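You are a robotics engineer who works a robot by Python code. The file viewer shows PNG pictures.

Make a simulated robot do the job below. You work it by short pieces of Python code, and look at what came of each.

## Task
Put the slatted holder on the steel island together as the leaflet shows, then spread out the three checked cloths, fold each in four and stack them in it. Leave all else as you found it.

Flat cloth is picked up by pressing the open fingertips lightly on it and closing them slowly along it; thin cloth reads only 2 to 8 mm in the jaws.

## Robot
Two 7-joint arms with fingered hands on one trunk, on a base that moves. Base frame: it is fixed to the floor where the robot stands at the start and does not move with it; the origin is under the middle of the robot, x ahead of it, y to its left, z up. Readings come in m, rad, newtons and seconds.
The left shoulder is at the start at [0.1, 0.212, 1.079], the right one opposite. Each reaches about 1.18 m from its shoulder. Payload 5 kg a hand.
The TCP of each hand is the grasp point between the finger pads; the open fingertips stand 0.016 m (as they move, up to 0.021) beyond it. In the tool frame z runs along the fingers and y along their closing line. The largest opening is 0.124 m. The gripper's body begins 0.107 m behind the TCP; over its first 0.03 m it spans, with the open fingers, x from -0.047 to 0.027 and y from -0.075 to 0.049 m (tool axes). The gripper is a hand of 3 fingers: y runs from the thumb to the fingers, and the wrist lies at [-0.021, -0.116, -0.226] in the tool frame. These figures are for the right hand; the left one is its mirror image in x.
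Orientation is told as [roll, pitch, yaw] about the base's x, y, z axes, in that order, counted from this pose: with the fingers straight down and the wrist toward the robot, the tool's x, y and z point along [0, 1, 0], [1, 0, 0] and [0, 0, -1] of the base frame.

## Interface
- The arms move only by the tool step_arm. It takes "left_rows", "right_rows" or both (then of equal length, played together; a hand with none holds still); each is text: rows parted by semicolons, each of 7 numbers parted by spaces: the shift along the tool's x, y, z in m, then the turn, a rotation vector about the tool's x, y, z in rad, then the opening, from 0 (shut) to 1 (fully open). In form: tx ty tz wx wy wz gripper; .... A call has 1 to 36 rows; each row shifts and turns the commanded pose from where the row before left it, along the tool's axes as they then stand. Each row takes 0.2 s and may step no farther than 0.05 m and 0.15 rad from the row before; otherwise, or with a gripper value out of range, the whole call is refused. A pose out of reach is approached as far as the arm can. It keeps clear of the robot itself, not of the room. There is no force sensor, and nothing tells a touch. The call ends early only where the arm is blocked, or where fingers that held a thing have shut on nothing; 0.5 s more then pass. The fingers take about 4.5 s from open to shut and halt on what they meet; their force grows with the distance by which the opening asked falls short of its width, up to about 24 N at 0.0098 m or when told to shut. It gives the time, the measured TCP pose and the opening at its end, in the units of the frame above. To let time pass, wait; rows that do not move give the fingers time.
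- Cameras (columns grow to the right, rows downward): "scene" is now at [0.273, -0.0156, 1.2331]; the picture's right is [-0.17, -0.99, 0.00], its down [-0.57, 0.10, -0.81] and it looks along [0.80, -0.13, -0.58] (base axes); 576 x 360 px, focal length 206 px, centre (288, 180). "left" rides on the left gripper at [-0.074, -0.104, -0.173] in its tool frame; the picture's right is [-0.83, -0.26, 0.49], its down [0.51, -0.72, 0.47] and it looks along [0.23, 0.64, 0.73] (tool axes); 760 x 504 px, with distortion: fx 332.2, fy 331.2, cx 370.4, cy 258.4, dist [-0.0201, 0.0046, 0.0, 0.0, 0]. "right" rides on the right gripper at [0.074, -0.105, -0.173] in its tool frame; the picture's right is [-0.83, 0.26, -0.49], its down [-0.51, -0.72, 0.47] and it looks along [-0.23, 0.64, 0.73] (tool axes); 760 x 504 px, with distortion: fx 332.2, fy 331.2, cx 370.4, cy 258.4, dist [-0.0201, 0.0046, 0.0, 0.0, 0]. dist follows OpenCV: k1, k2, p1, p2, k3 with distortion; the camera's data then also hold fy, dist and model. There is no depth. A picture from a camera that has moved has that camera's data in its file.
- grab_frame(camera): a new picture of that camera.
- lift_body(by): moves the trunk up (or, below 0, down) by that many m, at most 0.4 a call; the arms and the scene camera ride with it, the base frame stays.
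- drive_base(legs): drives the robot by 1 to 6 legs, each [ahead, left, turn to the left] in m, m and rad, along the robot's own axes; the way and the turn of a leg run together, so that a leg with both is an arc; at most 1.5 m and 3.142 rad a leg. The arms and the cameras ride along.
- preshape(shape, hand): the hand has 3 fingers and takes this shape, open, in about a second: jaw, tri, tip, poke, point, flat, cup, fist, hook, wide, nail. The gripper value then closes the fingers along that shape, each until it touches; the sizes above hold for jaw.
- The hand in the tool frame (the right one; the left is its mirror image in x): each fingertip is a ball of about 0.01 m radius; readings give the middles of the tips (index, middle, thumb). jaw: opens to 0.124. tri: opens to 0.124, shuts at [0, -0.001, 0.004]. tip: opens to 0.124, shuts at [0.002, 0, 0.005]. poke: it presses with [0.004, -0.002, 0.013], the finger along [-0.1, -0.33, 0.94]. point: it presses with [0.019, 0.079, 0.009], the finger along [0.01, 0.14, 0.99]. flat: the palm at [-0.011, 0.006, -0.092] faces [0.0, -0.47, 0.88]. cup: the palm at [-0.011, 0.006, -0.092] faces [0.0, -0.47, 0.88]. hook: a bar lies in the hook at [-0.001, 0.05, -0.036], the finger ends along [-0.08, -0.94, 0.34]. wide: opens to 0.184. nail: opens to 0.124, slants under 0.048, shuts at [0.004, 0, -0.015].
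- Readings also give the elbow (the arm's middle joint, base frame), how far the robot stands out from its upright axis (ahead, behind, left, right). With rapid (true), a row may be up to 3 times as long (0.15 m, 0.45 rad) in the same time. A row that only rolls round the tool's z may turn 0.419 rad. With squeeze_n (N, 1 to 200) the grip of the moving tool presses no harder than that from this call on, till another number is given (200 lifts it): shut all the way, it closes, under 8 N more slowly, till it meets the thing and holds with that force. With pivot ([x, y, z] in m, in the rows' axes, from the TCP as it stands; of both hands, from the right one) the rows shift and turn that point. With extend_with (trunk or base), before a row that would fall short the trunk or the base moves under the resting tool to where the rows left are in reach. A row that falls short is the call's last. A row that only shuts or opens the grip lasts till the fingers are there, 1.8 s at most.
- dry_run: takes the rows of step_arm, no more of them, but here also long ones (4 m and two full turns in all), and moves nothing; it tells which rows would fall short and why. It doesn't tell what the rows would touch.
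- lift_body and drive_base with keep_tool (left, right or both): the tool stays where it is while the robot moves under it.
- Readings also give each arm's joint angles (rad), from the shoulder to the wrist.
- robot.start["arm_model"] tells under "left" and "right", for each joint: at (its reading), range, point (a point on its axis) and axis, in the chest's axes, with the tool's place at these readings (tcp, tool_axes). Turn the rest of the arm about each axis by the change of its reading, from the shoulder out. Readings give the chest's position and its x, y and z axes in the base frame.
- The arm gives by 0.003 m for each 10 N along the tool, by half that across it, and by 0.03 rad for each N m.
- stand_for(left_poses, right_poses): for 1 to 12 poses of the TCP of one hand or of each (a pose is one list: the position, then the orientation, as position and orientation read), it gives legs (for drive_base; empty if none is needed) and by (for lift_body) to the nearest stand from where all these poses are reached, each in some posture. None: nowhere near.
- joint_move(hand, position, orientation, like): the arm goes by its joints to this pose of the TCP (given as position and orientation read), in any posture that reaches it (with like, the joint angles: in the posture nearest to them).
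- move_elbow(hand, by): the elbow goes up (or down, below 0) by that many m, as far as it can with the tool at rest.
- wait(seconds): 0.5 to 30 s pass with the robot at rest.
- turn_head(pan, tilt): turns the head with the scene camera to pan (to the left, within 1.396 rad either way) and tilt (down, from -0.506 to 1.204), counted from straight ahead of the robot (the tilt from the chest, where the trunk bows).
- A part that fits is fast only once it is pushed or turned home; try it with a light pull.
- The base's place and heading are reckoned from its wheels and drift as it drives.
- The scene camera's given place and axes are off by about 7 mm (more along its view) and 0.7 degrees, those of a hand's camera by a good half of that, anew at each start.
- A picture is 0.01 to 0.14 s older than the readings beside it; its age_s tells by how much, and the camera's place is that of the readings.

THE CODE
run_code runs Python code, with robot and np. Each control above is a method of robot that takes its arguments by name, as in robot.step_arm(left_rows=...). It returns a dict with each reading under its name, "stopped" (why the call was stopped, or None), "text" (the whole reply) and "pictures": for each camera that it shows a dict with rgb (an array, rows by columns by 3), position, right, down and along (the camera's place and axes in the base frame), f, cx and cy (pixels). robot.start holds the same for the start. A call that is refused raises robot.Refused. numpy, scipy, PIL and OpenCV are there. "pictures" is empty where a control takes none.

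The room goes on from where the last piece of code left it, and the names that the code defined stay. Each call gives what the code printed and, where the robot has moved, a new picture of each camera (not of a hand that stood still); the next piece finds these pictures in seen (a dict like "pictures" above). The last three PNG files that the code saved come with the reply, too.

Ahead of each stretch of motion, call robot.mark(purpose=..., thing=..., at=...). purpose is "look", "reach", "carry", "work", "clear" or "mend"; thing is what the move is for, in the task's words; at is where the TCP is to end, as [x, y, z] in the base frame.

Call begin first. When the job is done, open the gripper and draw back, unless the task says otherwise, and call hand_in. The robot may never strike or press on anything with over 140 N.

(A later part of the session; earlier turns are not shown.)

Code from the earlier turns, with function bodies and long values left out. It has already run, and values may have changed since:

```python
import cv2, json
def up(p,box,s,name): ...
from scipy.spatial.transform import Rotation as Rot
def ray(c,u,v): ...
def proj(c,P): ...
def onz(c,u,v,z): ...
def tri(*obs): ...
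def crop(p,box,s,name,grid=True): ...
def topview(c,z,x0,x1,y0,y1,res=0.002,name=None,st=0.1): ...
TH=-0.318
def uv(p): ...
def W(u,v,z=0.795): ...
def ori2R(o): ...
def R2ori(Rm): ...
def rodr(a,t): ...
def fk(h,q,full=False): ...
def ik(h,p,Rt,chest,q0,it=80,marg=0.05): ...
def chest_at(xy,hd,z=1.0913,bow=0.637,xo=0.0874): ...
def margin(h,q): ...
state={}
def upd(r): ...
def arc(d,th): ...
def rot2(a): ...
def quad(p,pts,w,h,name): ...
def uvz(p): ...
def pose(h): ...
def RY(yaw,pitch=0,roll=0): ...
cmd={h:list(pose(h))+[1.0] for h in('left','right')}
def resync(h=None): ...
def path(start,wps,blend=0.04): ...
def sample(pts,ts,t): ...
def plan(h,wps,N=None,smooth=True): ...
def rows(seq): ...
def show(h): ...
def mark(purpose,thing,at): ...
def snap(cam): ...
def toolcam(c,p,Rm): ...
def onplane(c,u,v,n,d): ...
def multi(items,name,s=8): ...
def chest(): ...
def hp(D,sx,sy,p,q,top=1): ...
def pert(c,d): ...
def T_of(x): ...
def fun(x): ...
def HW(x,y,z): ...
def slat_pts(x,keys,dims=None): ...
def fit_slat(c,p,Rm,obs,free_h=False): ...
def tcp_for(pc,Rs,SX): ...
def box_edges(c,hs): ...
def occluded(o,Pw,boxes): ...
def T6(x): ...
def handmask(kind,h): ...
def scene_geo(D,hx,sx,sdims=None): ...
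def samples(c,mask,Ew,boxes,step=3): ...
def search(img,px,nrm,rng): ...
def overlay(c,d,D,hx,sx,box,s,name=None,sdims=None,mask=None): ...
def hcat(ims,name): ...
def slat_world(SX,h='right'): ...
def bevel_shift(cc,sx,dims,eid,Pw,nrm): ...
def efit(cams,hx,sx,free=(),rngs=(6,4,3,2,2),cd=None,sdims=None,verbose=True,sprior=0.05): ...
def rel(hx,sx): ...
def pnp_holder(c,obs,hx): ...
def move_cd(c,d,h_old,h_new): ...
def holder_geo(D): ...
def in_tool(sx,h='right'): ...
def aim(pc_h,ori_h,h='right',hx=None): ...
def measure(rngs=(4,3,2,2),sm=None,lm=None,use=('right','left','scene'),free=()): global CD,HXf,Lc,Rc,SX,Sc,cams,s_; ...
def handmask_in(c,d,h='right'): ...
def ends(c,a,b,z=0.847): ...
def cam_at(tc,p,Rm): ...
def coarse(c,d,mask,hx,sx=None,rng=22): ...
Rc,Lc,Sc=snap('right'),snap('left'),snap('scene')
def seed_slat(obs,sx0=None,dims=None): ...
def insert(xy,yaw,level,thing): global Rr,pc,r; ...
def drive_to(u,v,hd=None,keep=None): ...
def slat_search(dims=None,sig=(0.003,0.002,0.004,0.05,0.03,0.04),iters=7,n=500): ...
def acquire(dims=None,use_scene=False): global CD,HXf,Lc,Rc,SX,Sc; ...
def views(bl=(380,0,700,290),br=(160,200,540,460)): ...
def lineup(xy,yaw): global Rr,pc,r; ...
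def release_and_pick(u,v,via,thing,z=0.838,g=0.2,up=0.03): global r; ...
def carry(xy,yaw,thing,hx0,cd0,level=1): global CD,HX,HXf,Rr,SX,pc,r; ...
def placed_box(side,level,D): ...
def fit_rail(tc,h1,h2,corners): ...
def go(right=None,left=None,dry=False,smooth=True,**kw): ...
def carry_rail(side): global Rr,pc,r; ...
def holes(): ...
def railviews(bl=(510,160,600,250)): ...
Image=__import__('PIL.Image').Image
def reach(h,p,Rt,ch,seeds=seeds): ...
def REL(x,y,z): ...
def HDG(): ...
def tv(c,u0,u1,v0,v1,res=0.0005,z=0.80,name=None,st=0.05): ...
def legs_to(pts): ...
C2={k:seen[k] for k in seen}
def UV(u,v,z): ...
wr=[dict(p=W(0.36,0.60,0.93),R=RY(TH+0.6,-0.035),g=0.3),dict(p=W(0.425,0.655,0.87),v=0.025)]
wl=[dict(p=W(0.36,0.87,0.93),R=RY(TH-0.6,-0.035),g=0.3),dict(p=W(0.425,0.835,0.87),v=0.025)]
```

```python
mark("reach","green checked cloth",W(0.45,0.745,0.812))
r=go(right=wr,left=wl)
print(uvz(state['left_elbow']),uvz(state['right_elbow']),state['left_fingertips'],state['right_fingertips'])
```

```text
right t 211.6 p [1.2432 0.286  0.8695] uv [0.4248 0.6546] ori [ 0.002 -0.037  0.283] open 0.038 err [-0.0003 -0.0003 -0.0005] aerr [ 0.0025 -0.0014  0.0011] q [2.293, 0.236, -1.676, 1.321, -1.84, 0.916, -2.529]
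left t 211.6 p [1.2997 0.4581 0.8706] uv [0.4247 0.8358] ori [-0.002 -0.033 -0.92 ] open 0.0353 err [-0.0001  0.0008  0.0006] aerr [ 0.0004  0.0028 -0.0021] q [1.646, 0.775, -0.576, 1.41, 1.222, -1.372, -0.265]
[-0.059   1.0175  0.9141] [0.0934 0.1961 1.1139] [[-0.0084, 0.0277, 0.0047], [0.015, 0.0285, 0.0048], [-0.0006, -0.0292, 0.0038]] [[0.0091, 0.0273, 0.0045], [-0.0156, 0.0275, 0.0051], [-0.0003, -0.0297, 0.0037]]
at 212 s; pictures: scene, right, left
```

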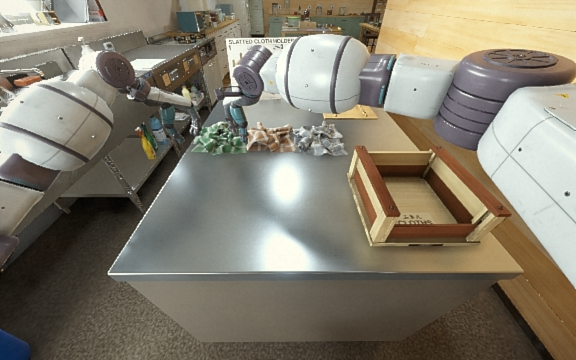

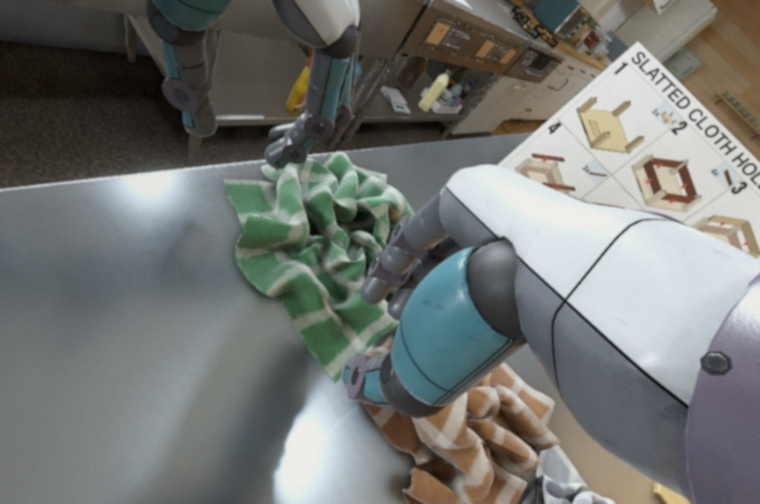

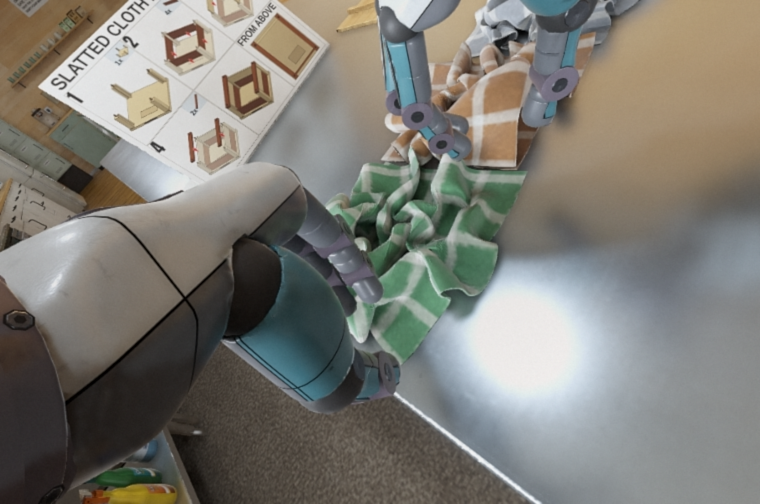

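```python
C3={k:seen[k] for k in seen}
def tips(h):
    p,Rm=pose(h); return p+np.array(state[h+'_fingertips'])@Rm.T
def ann(c,box,s,pts=(),circ=(),grid=True):
    im=np.array(Image.fromarray(c['rgb']).crop(box).resize(((box[2]-box[0])*s,(box[3]-box[1])*s),Image.BICUBIC))
    for P in pts:
        q=(proj(c,P)[0]-box[:2]+0.5)*s; cv2.drawMarker(im,(int(q[0]),int(q[1])),(255,0,255),cv2.MARKER_CROSS,10,1)
    for P in circ:
        q=(proj(c,P)[0]-box[:2]+0.5)*s; rad=0.01*c['f']/((P-c['position'])@c['along'])*s; cv2.circle(im,(int(q[0]),int(q[1])),int(rad),(255,255,0),1)
    if grid:
        st=10 if s>=5 else 20
        for x in range((box[0]//st+1)*st,box[2],st):
            X=int((x-box[0]+.5)*s); cv2.line(im,(X,0),(X,8),(255,0,0)); cv2.putText(im,str(x),(X-12,20),0,0.4,(255,0,0))
        for y in range((box[1]//st+1)*st,box[3],st):
            Y=int((y-box[1]+.5)*s); cv2.line(im,(0,Y),(8,Y),(255,0,0)); cv2.putText(im,str(y),(9,Y+4),0,0.4,(255,0,0))
    return im
T_=list(tips('left'))+list(tips('right'))
Image.fromarray(ann(C3['right'],(160,90,440,420),4,circ=T_)).save('a.png')
Image.fromarray(ann(C3['left'],(310,80,590,410),4,circ=T_)).save('b.png')
hcat([tv(C3['left'],0.38,0.66,0.58,0.90,0.00035,z=0.796),tv(C3['right'],0.38,0.66,0.58,0.90,0.00035,z=0.796)],'c.png')
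```

```text
at 212 s; pictures: a.png, b.png, c.png
```

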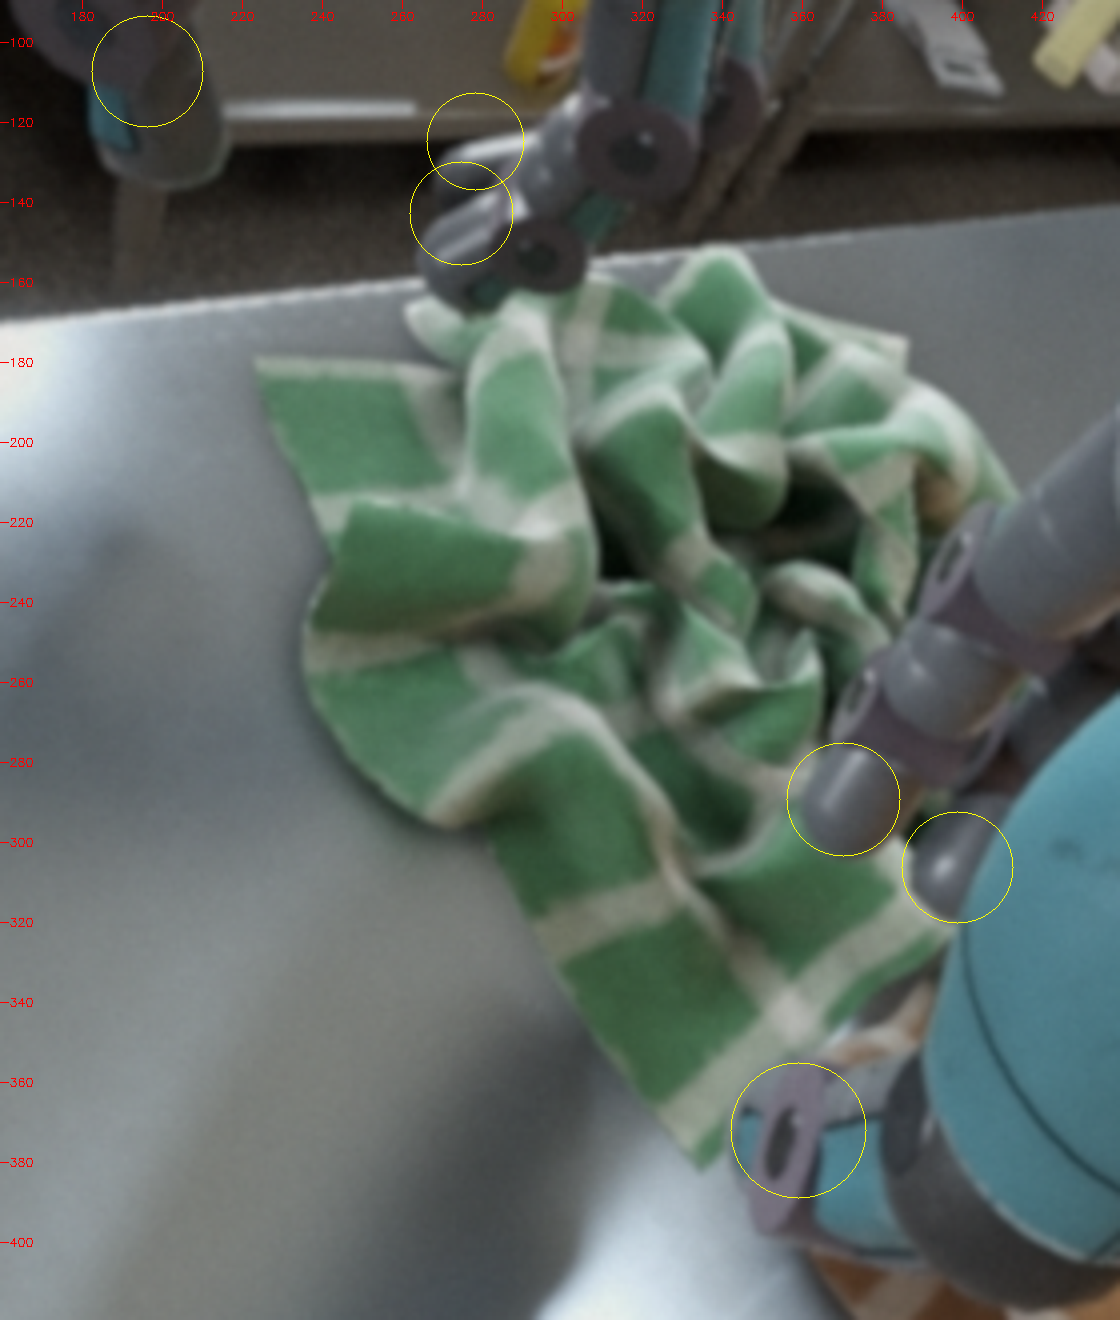

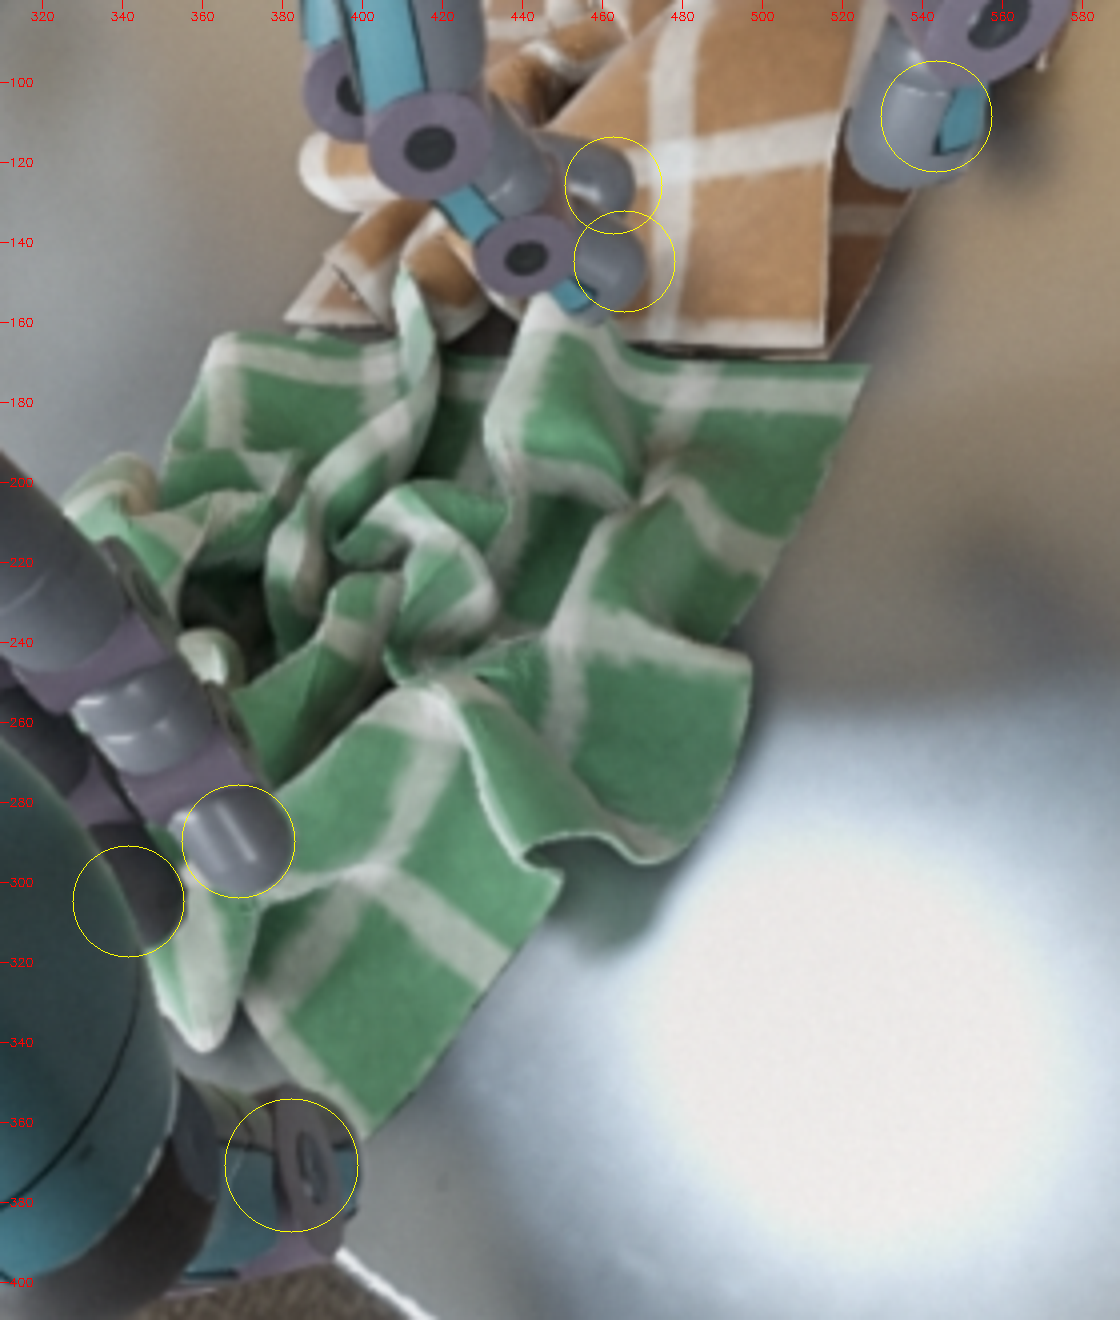

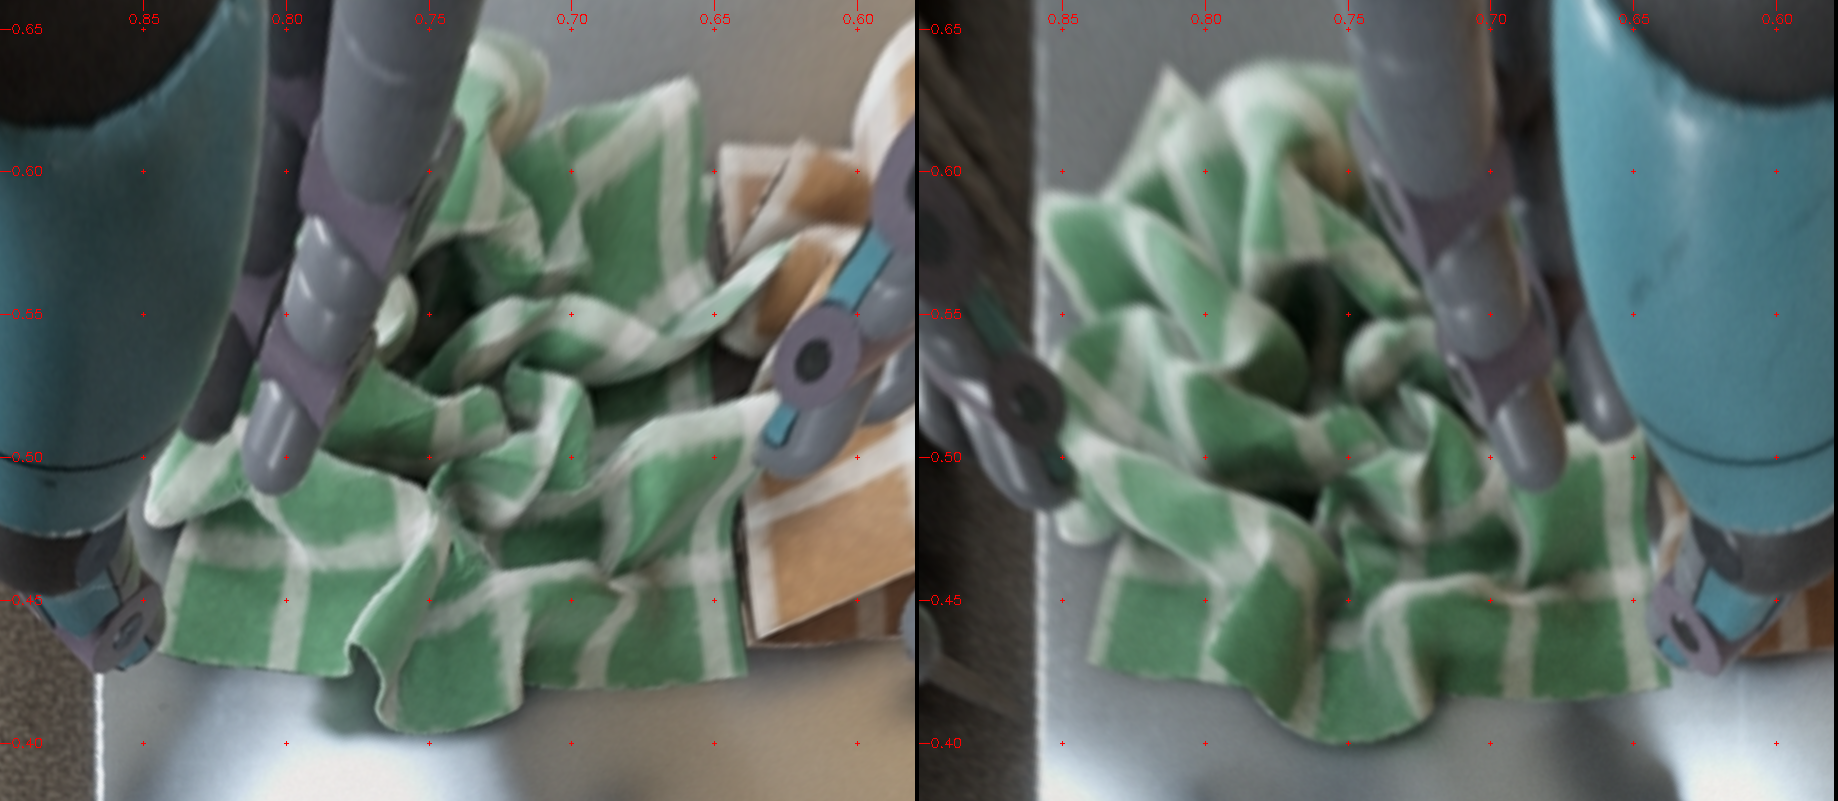

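```python
wr=[dict(p=W(0.450,0.662,0.845),g=0.25,v=0.018),dict(p=W(0.4525,0.664,0.819),v=0.01)]
wl=[dict(p=W(0.460,0.821,0.845),g=0.25,v=0.018),dict(p=W(0.463,0.819,0.821),v=0.01)]
r=go(right=wr,left=wl)
def two(boxR=(160,90,440,420),boxL=(310,80,590,410),s=3,name='a.png',circ=True):
    global Rc,Lc
    Rc,Lc=snap('right'),snap('left'); T_=(list(tips('left'))+list(tips('right'))) if circ else []
    hcat([ann(Lc,boxL,s,circ=T_),ann(Rc,boxR,s,circ=T_)],name)
two()
```

```text
right t 213.5 p [1.2726 0.2862 0.8189] uv [0.4527 0.664 ] ori [ 0.002 -0.037  0.283] open 0.0326 err [ 0.0002 -0.     -0.0001] aerr [ 0.0025 -0.0014  0.0011] q [2.225, 0.18, -1.689, 1.197, -1.85, 0.857, -2.59]
left t 213.5 p [1.3308 0.431  0.8215] uv [0.4627 0.8198] ori [-0.002 -0.033 -0.92 ] open 0.0317 err [-0.0001  0.0008  0.0005] aerr [ 0.0004  0.0028 -0.0021] q [1.651, 0.702, -0.62, 1.285, 1.189, -1.293, -0.325]
at 214 s; pictures: scene, right, left, a.png
```

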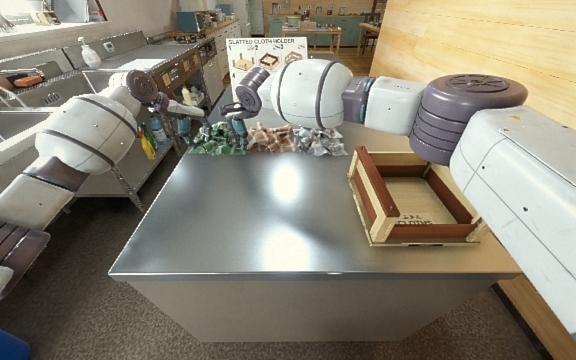

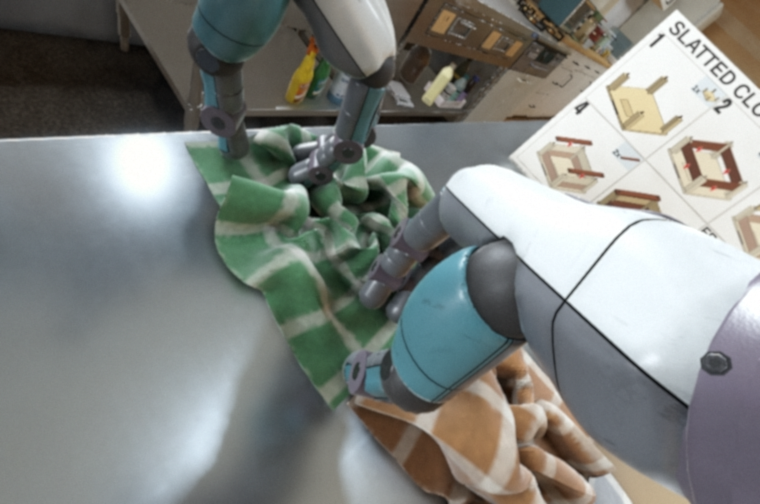

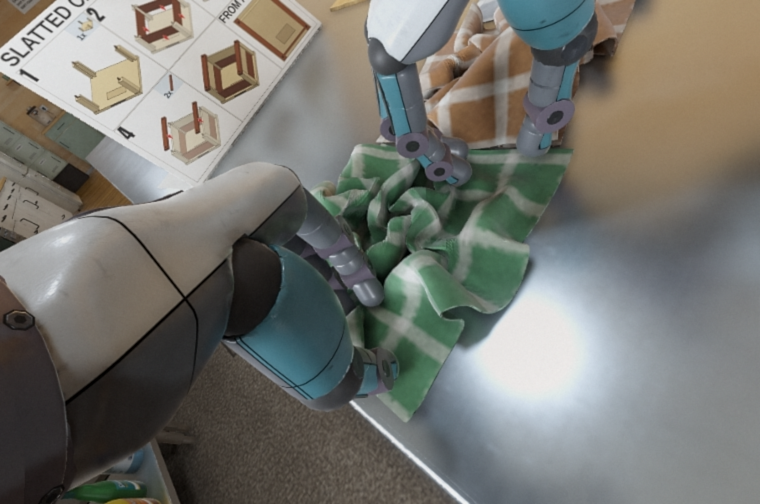

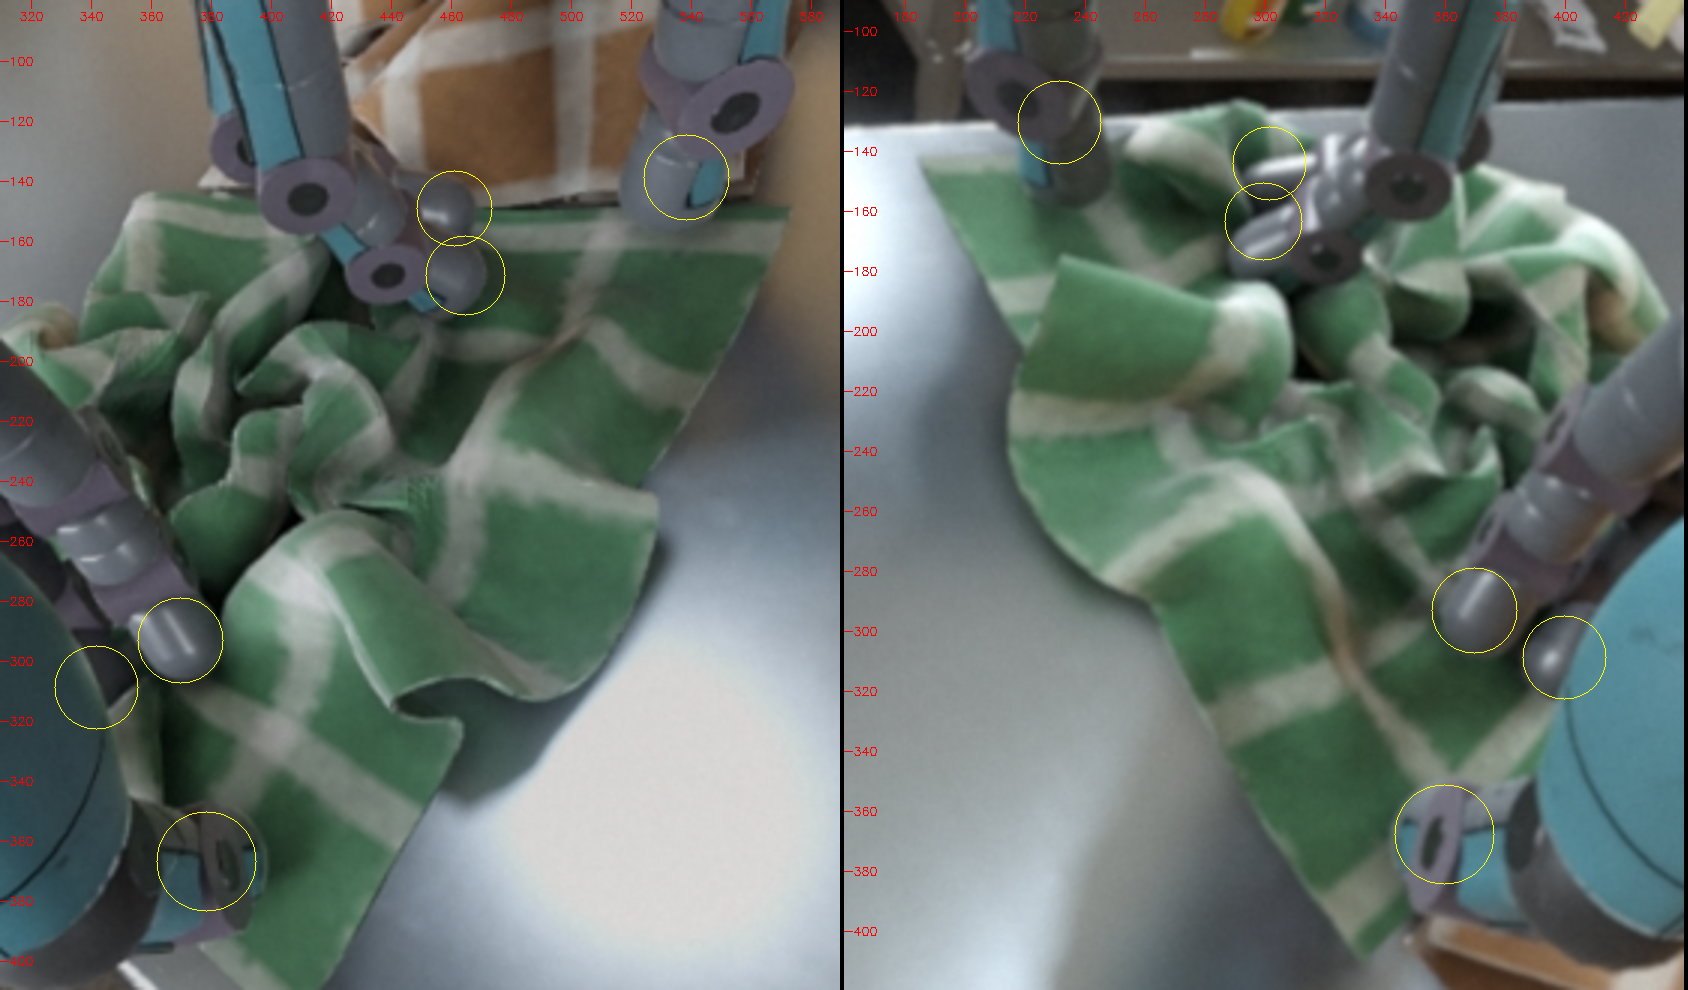

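```python
def ez(h): return pose(h)[0][2]-cmd[h][0][2]
def quiet(f,*a,**k):
    import io,contextlib
    with contextlib.redirect_stdout(io.StringIO()): return f(*a,**k)
def touch(hs=('left','right'),step=0.002,thr=0.0007,zmin=0.802,first=None,base=None):
    b=base or {h:ez(h) for h in hs}; act=list(hs)
    while act:
        w={}
        for h in act:
            d=np.array([0,0,-step]) if not first or h not in first else np.array(first[h])
            w[h]=[dict(p=cmd[h][0]+d,n=1)]
        first=None
        quiet(go,smooth=False,**w)
        print({h:(round(cmd[h][0][2],4),round(ez(h)-b[h],4),state[h+'_fingertips'][2][2],state[h+'_fingertips'][0][2]) for h in hs})
        act=[h for h in act if ez(h)-b[h]<thr and cmd[h][0][2]>zmin]
    return b
EU=W(1,0,0)-W(0,0,0); EV=W(0,1,0)-W(0,0,0); EZ=np.array([0,0,1.])
b=touch(first={'left':-0.005*EU-0.004*EZ,'right':-0.004*EU+0.002*EV-0.004*EZ})
show('left');show('right')
two(boxR=(160,90,440,430),boxL=(310,90,590,430))
```

```text
{'left': (np.float64(0.817), np.float64(0.0019), 0.0023, 0.0046), 'right': (np.float64(0.815), np.float64(0.0014), 0.004, 0.0052)}
left t 214.2 p [1.3255 0.4323 0.8194] uv [0.4572 0.8193] ori [ 0.    -0.033 -0.92 ] open 0.0317 err [-0.0006  0.0006  0.0024] aerr [ 0.0016  0.0012 -0.002 ] q [1.639, 0.709, -0.618, 1.304, 1.187, -1.292, -0.316]
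right t 214.2 p [1.269  0.2894 0.8163] uv [0.4483 0.6659] ori [ 0.003 -0.037  0.283] open 0.0326 err [-0.0002  0.      0.0013] aerr [ 0.0034 -0.0011  0.0011] q [2.224, 0.182, -1.693, 1.21, -1.861, 0.855, -2.573]
at 214 s; pictures: scene, right, left, a.png
```

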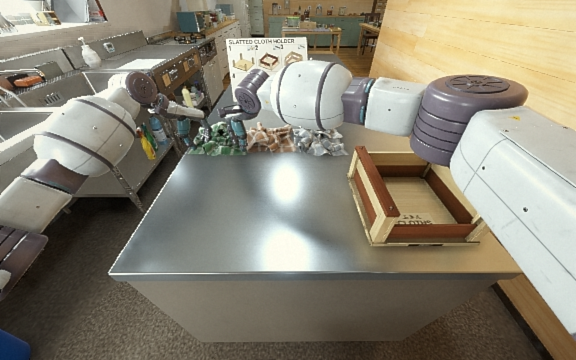

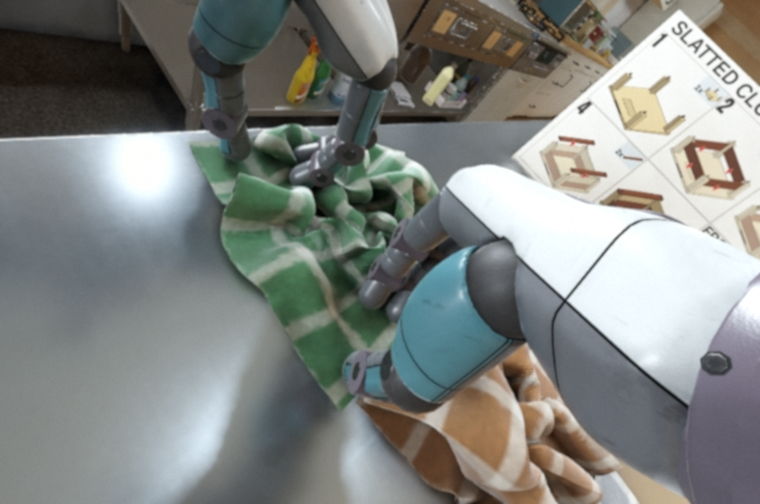

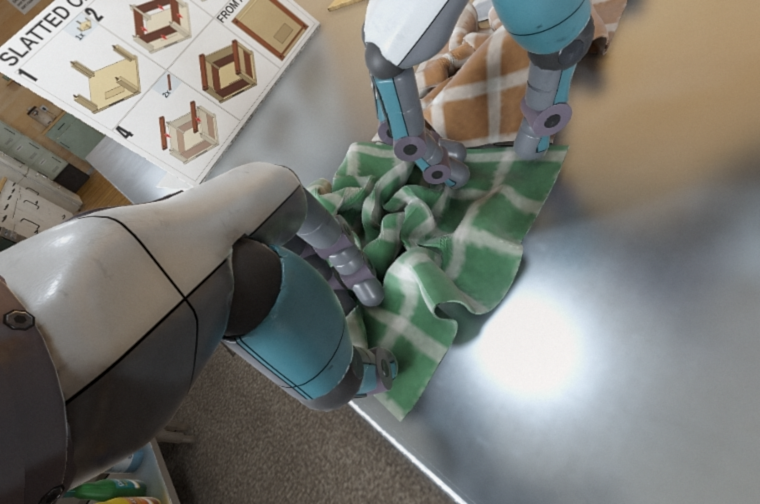

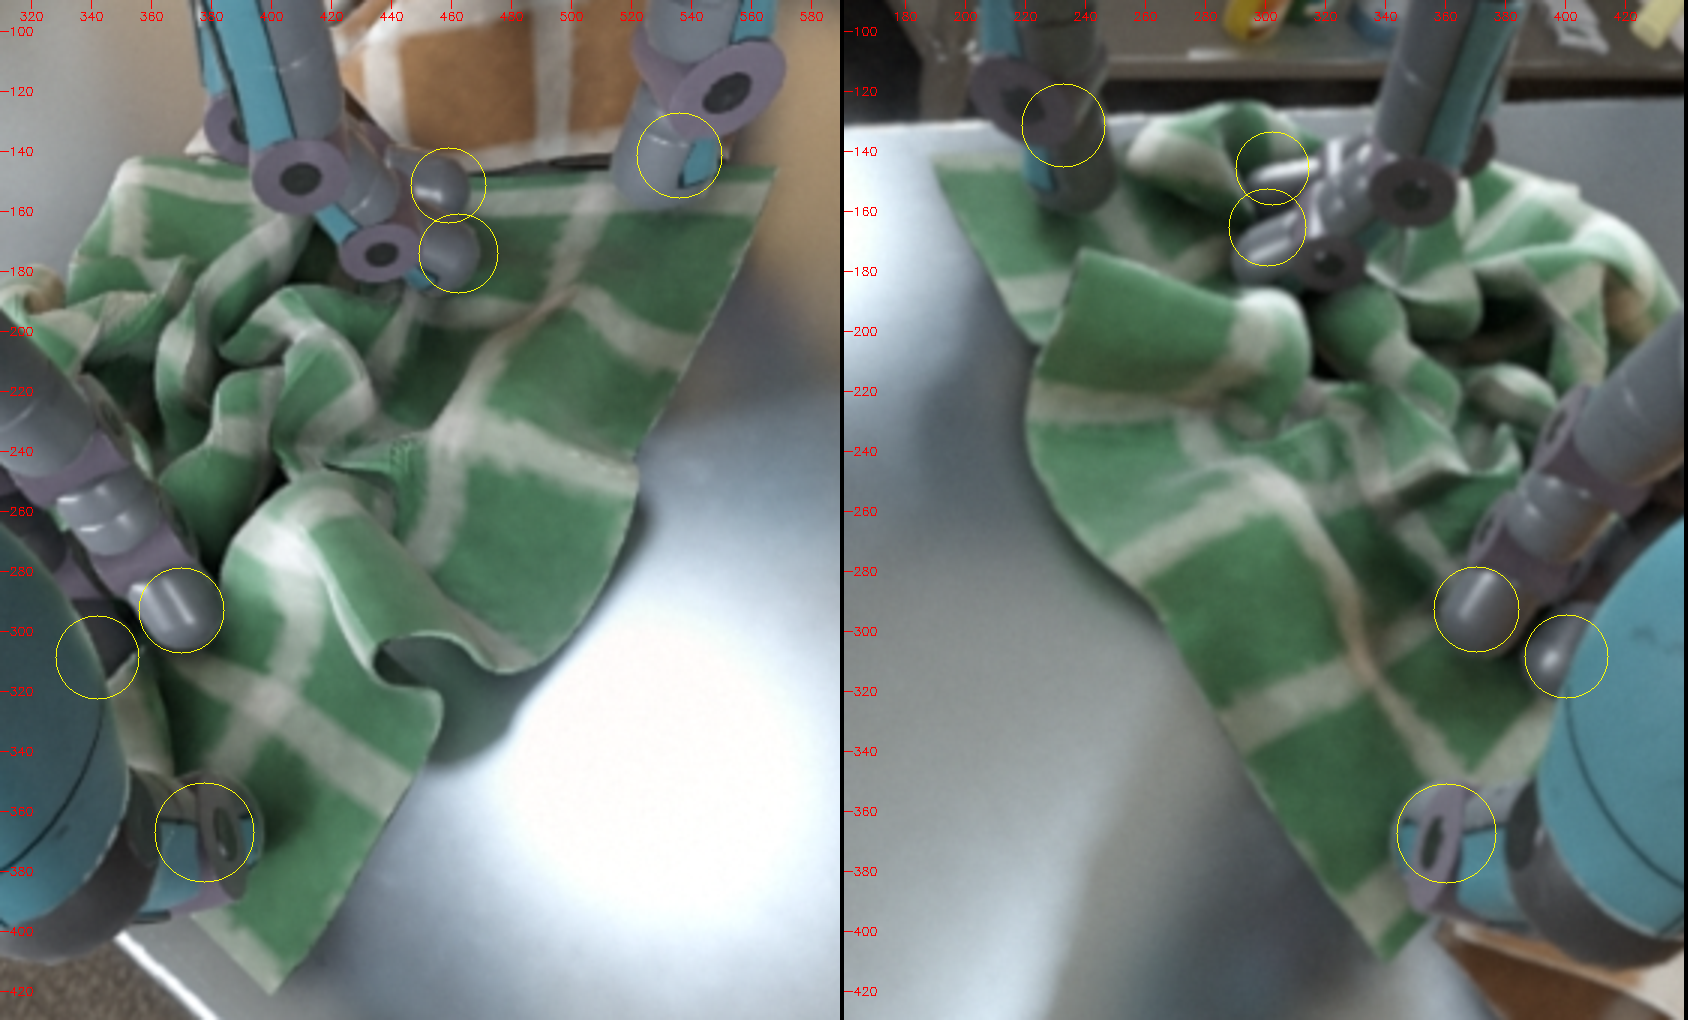

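```python
wr=[dict(R=RY(TH+0.6,-0.015),p=cmd['right'][0]+[0,0,-0.0003],g=0.0,n=9),dict(n=2)]
wl=[dict(R=RY(TH-0.6,-0.015),p=cmd['left'][0]+[0,0,0.0],g=0.0,n=9),dict(n=2)]
r=go(right=wr,left=wl,smooth=False,squeeze_n=200)
print(state['left_fingertips'],state['right_fingertips'])
two(boxR=(160,90,440,430),boxL=(310,90,590,430),name='b.png',circ=False)
```

```text
right t 216.9 p [1.2686 0.2896 0.8153] uv [0.4478 0.666 ] ori [ 0.005 -0.018  0.283] open 0.0 err [-0.0006  0.0002  0.0006] aerr [ 0.0056 -0.0015  0.0011] q [2.224, 0.173, -1.691, 1.194, -1.838, 0.871, -2.594]
left t 216.9 p [1.3267 0.4325 0.8182] uv [0.4583 0.8199] ori [ 0.    -0.021 -0.92 ] open 0.004 err [0.0006 0.0008 0.0012] aerr [-0.0048 -0.0036 -0.002 ] q [1.646, 0.705, -0.623, 1.295, 1.183, -1.3, -0.316]
[[-0.0092, 0.0129, 0.0053], [0.0152, 0.0075, 0.0028], [-0.0012, -0.0056, 0.0014]] [[0.0083, 0.0068, 0.0039], [-0.016, 0.0032, 0.0029], [-0.0009, -0.0065, 0.0034]]
at 218 s; pictures: scene, right, left, b.png
```

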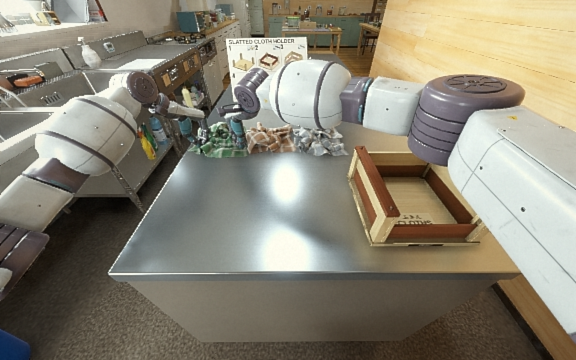

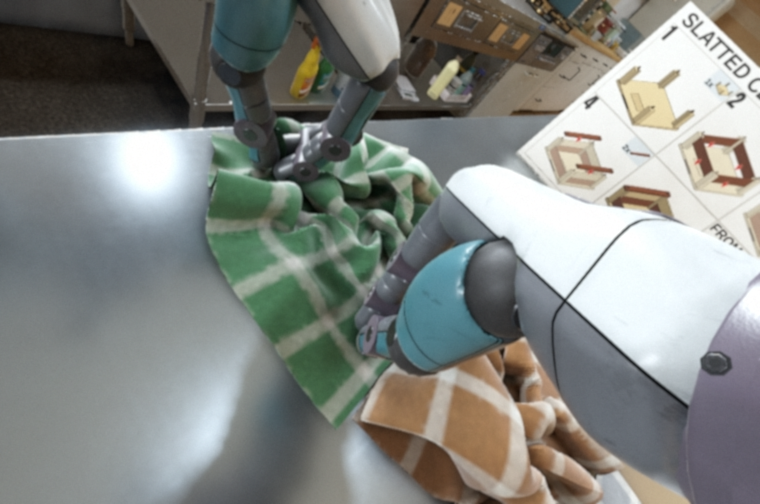

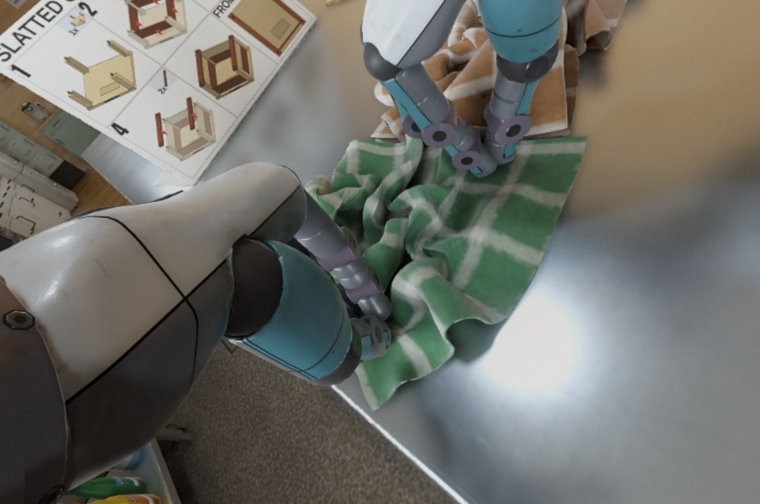

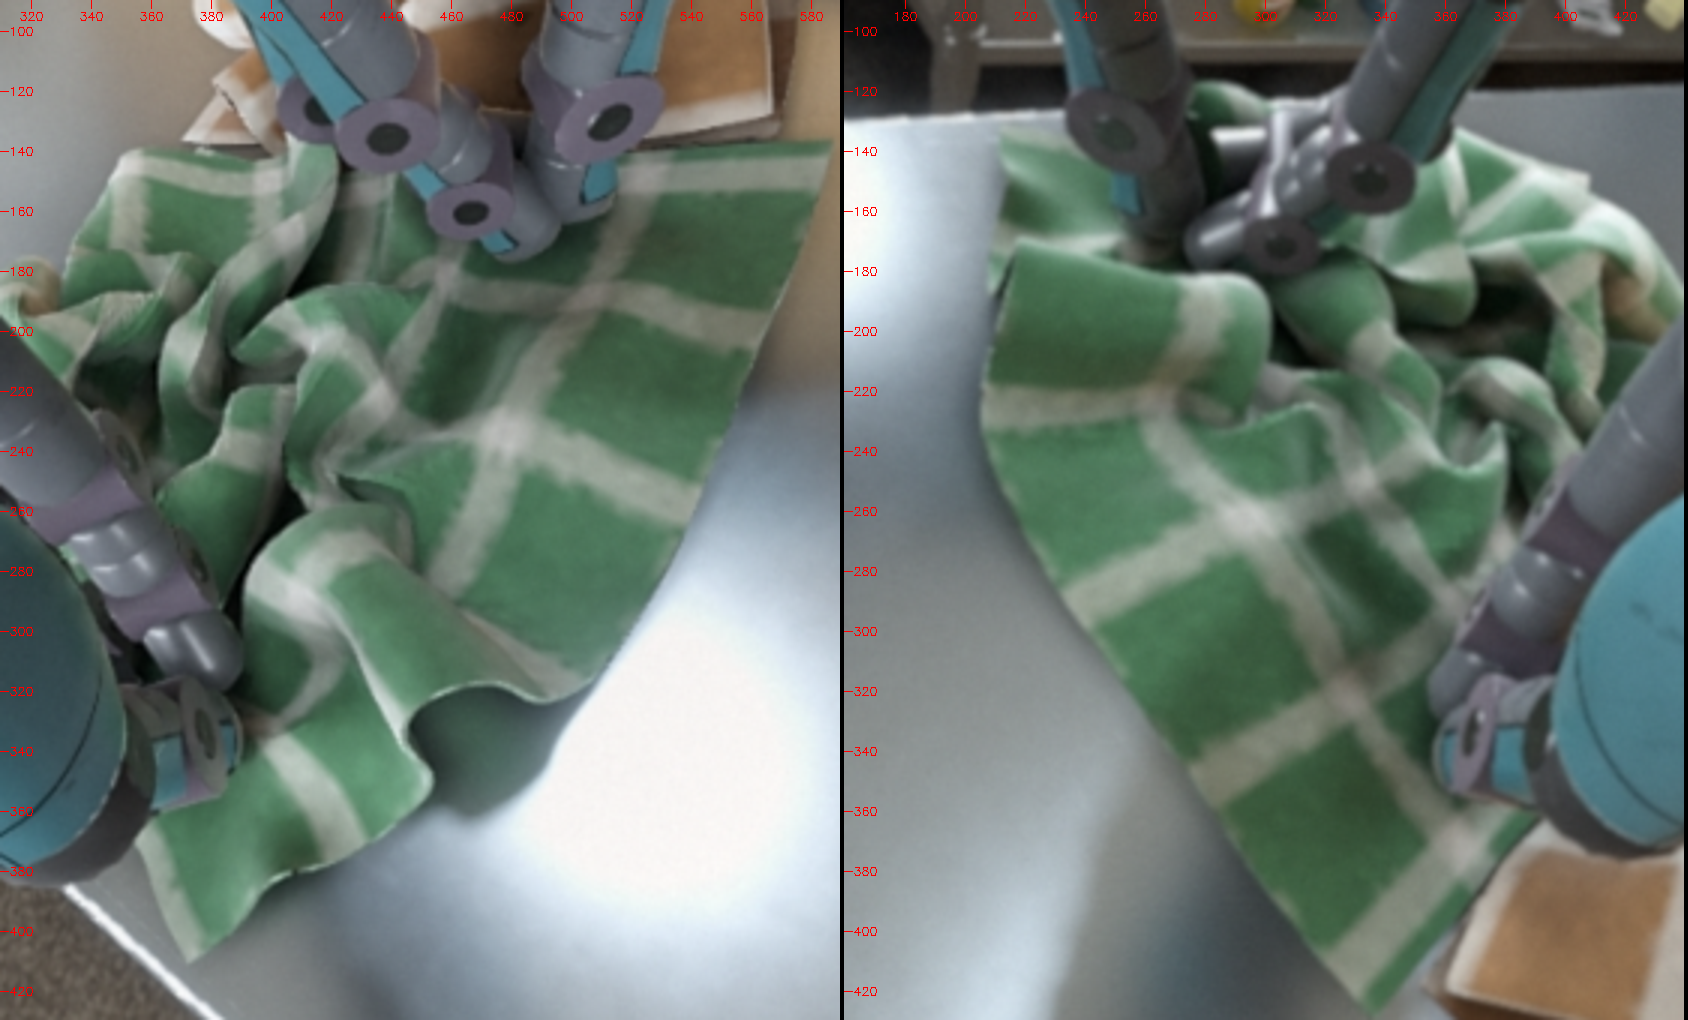

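```python
C4={'left':Lc,'right':Rc}
print('NR',uvz(onz(Rc,336,427.5,0.797)),uvz(onz(Lc,587,137,0.797)),tri((Rc,336,427.5),(Lc,587,137)))
print('NL',uvz(onz(Lc,373,410,0.797)),uvz(onz(Rc,211.5,135,0.797)),tri((Lc,373,410),(Rc,211.5,135)))
print([uvz(t) for t in tips('left')],[uvz(t) for t in tips('right')])
hcat([tv(Lc,0.36,0.60,0.58,0.90,0.00035,z=0.797),tv(Rc,0.36,0.60,0.58,0.90,0.00035,z=0.797)],'c.png')
hcat([ann(Lc,(420,90,560,200),7),ann(Rc,(200,100,340,210),7)],'a.png')
```

```text
NR [0.4002 0.6307 0.797 ] [0.4021 0.6331 0.797 ] (array([1.2144, 0.2695, 0.7934]), [0.0008, 0.0008])
NL [0.4351 0.8597 0.797 ] [0.4298 0.8495 0.797 ] (array([1.3218, 0.4784, 0.7851]), [0.0022, 0.0022])
[array([0.4638, 0.805 , 0.8132]), array([0.4732, 0.8282, 0.8156]), array([0.453 , 0.8221, 0.8167])] [array([0.4488, 0.6768, 0.8116]), array([0.4595, 0.6547, 0.8124]), array([0.443 , 0.6616, 0.8118])]
at 218 s; pictures: c.png, a.png
```

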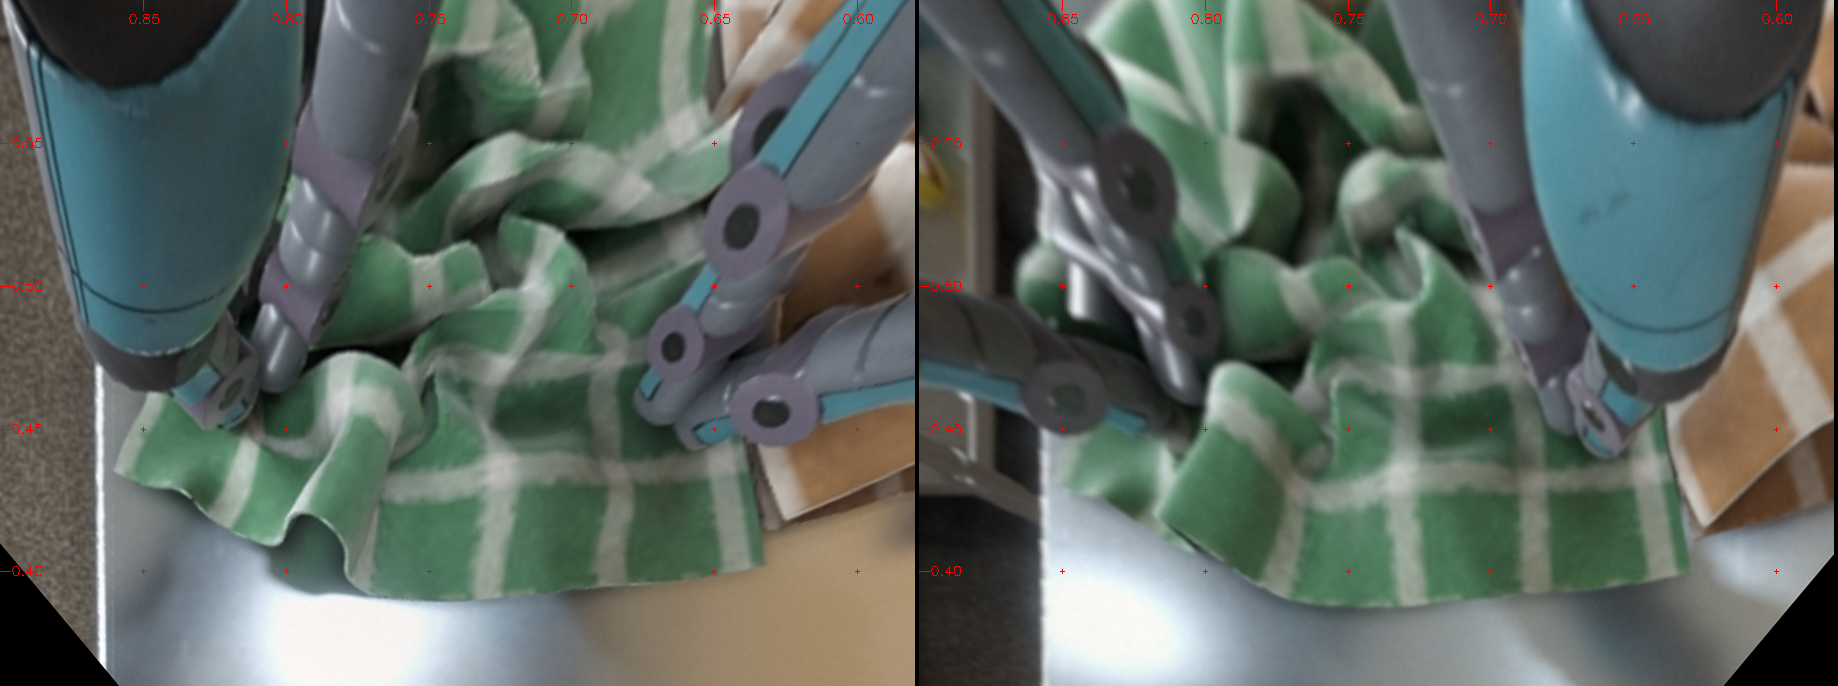

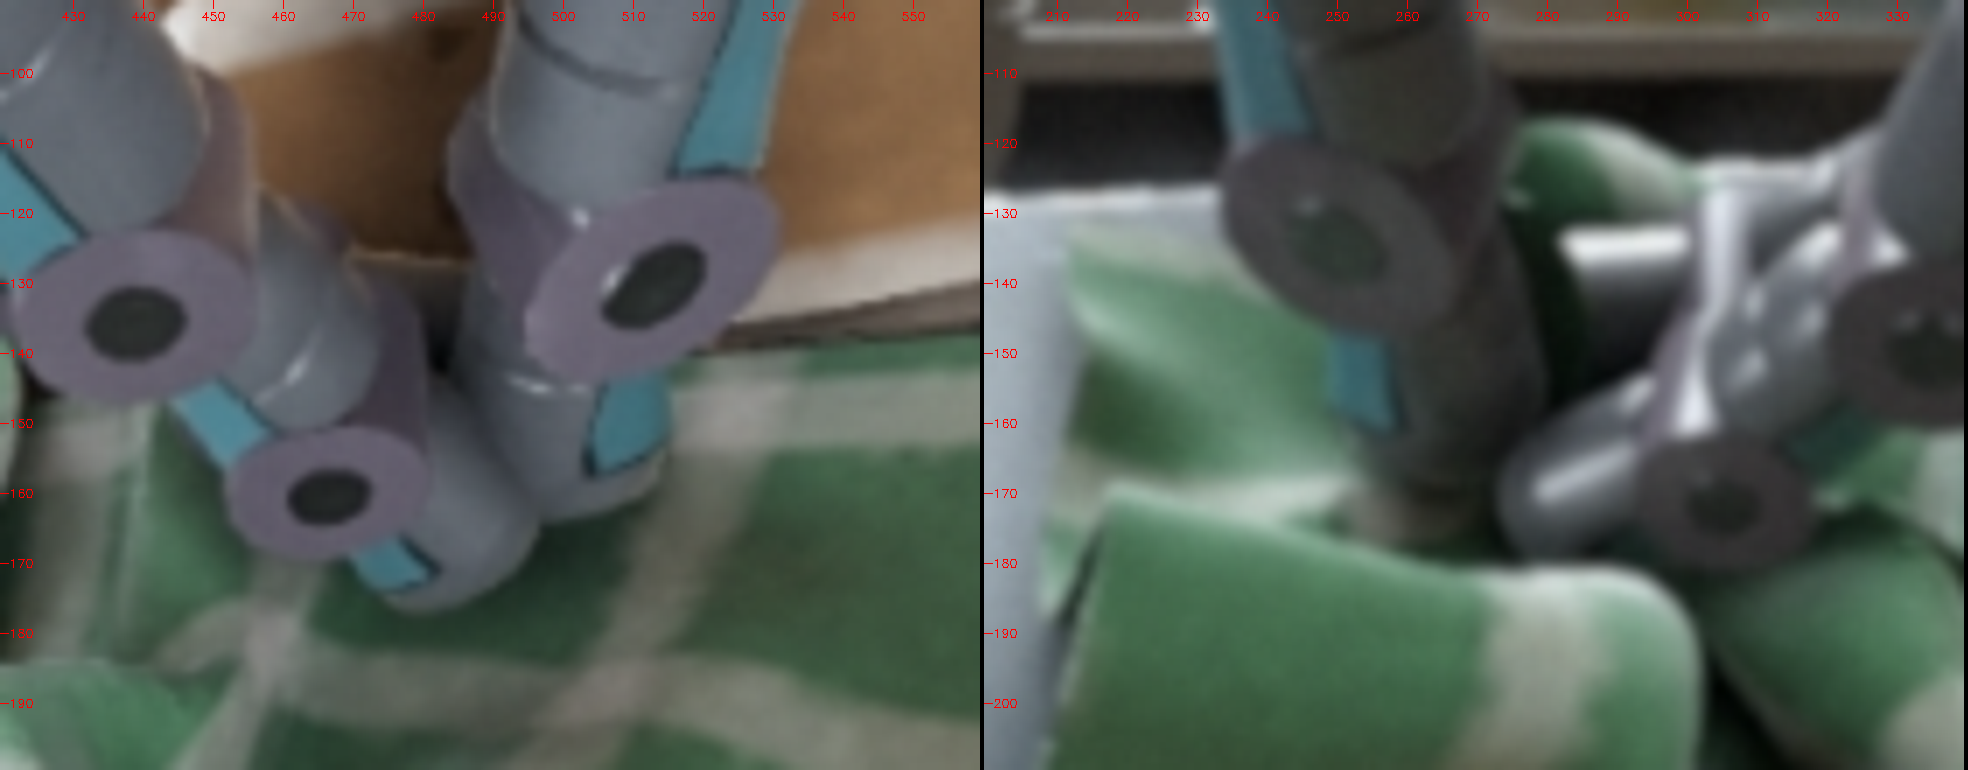

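```python
mark("mend","green checked cloth",W(0.4315,0.658,0.812))
p0=cmd['right'][0].copy()
r=go(right=[dict(p=p0+[0,0,0.009],g=0.04,n=1),dict(p=W(0.4315,0.658,0.823),g=0.25,R=RY(TH+0.6,-0.04),n=5),dict(p=W(0.4315,0.658,0.816),n=2)],smooth=False)
print(state['right_fingertips'])
def touch(hs=('left','right'),step=0.002,thr=0.0007,zmin=0.802,first=None,base=None):
    b=base or {h:ez(h) for h in hs}; act=list(hs)
    while act:
        w={}
        for h in act:
            d=np.array([0,0,-step]) if not first or h not in first else np.array(first[h])
            w[h]=[dict(p=cmd[h][0]+d,n=1)]
        first=None
        quiet(go,smooth=False,**w)
        for h in hs: print(h,'cmd %.4f meas %.4f d %.4f'%(cmd[h][0][2],pose(h)[0][2],ez(h)-b[h]),state[h+'_fingertips'],(Rot.from_matrix(cmd[h][1].T@pose(h)[1]).as_rotvec()))
        act=[h for h in act if ez(h)-b[h]<thr and cmd[h][0][2]>zmin]
    return b
b=touch(('right',),thr=0.0014)
two(boxR=(160,90,440,430),boxL=(310,90,590,430),circ=False)
```

```text
right t 219.9 p [1.2503 0.2875 0.8171] uv [0.4311 0.6583] ori [ 0.002 -0.04   0.281] open 0.029 err [-0.0003  0.0004  0.0011] aerr [ 0.0019  0.0006 -0.0009] q [2.244, 0.218, -1.719, 1.292, -1.885, 0.852, -2.508]
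[[0.0086, 0.0252, 0.0048], [-0.0161, 0.0244, 0.0048], [-0.0004, -0.027, 0.0041]]
right cmd 0.8140 meas 0.8154 d 0.0003 [[0.0086, 0.0252, 0.0048], [-0.0161, 0.0244, 0.0048], [-0.0004, -0.027, 0.0041]] [-0.     0.002  0.001]
right cmd 0.8120 meas 0.8149 d 0.0018 [[0.0086, 0.0252, 0.0048], [-0.0161, 0.0244, 0.0048], [-0.0004, -0.027, 0.0041]] [-0.     0.002  0.001]
at 221 s; pictures: scene, right, a.png
```

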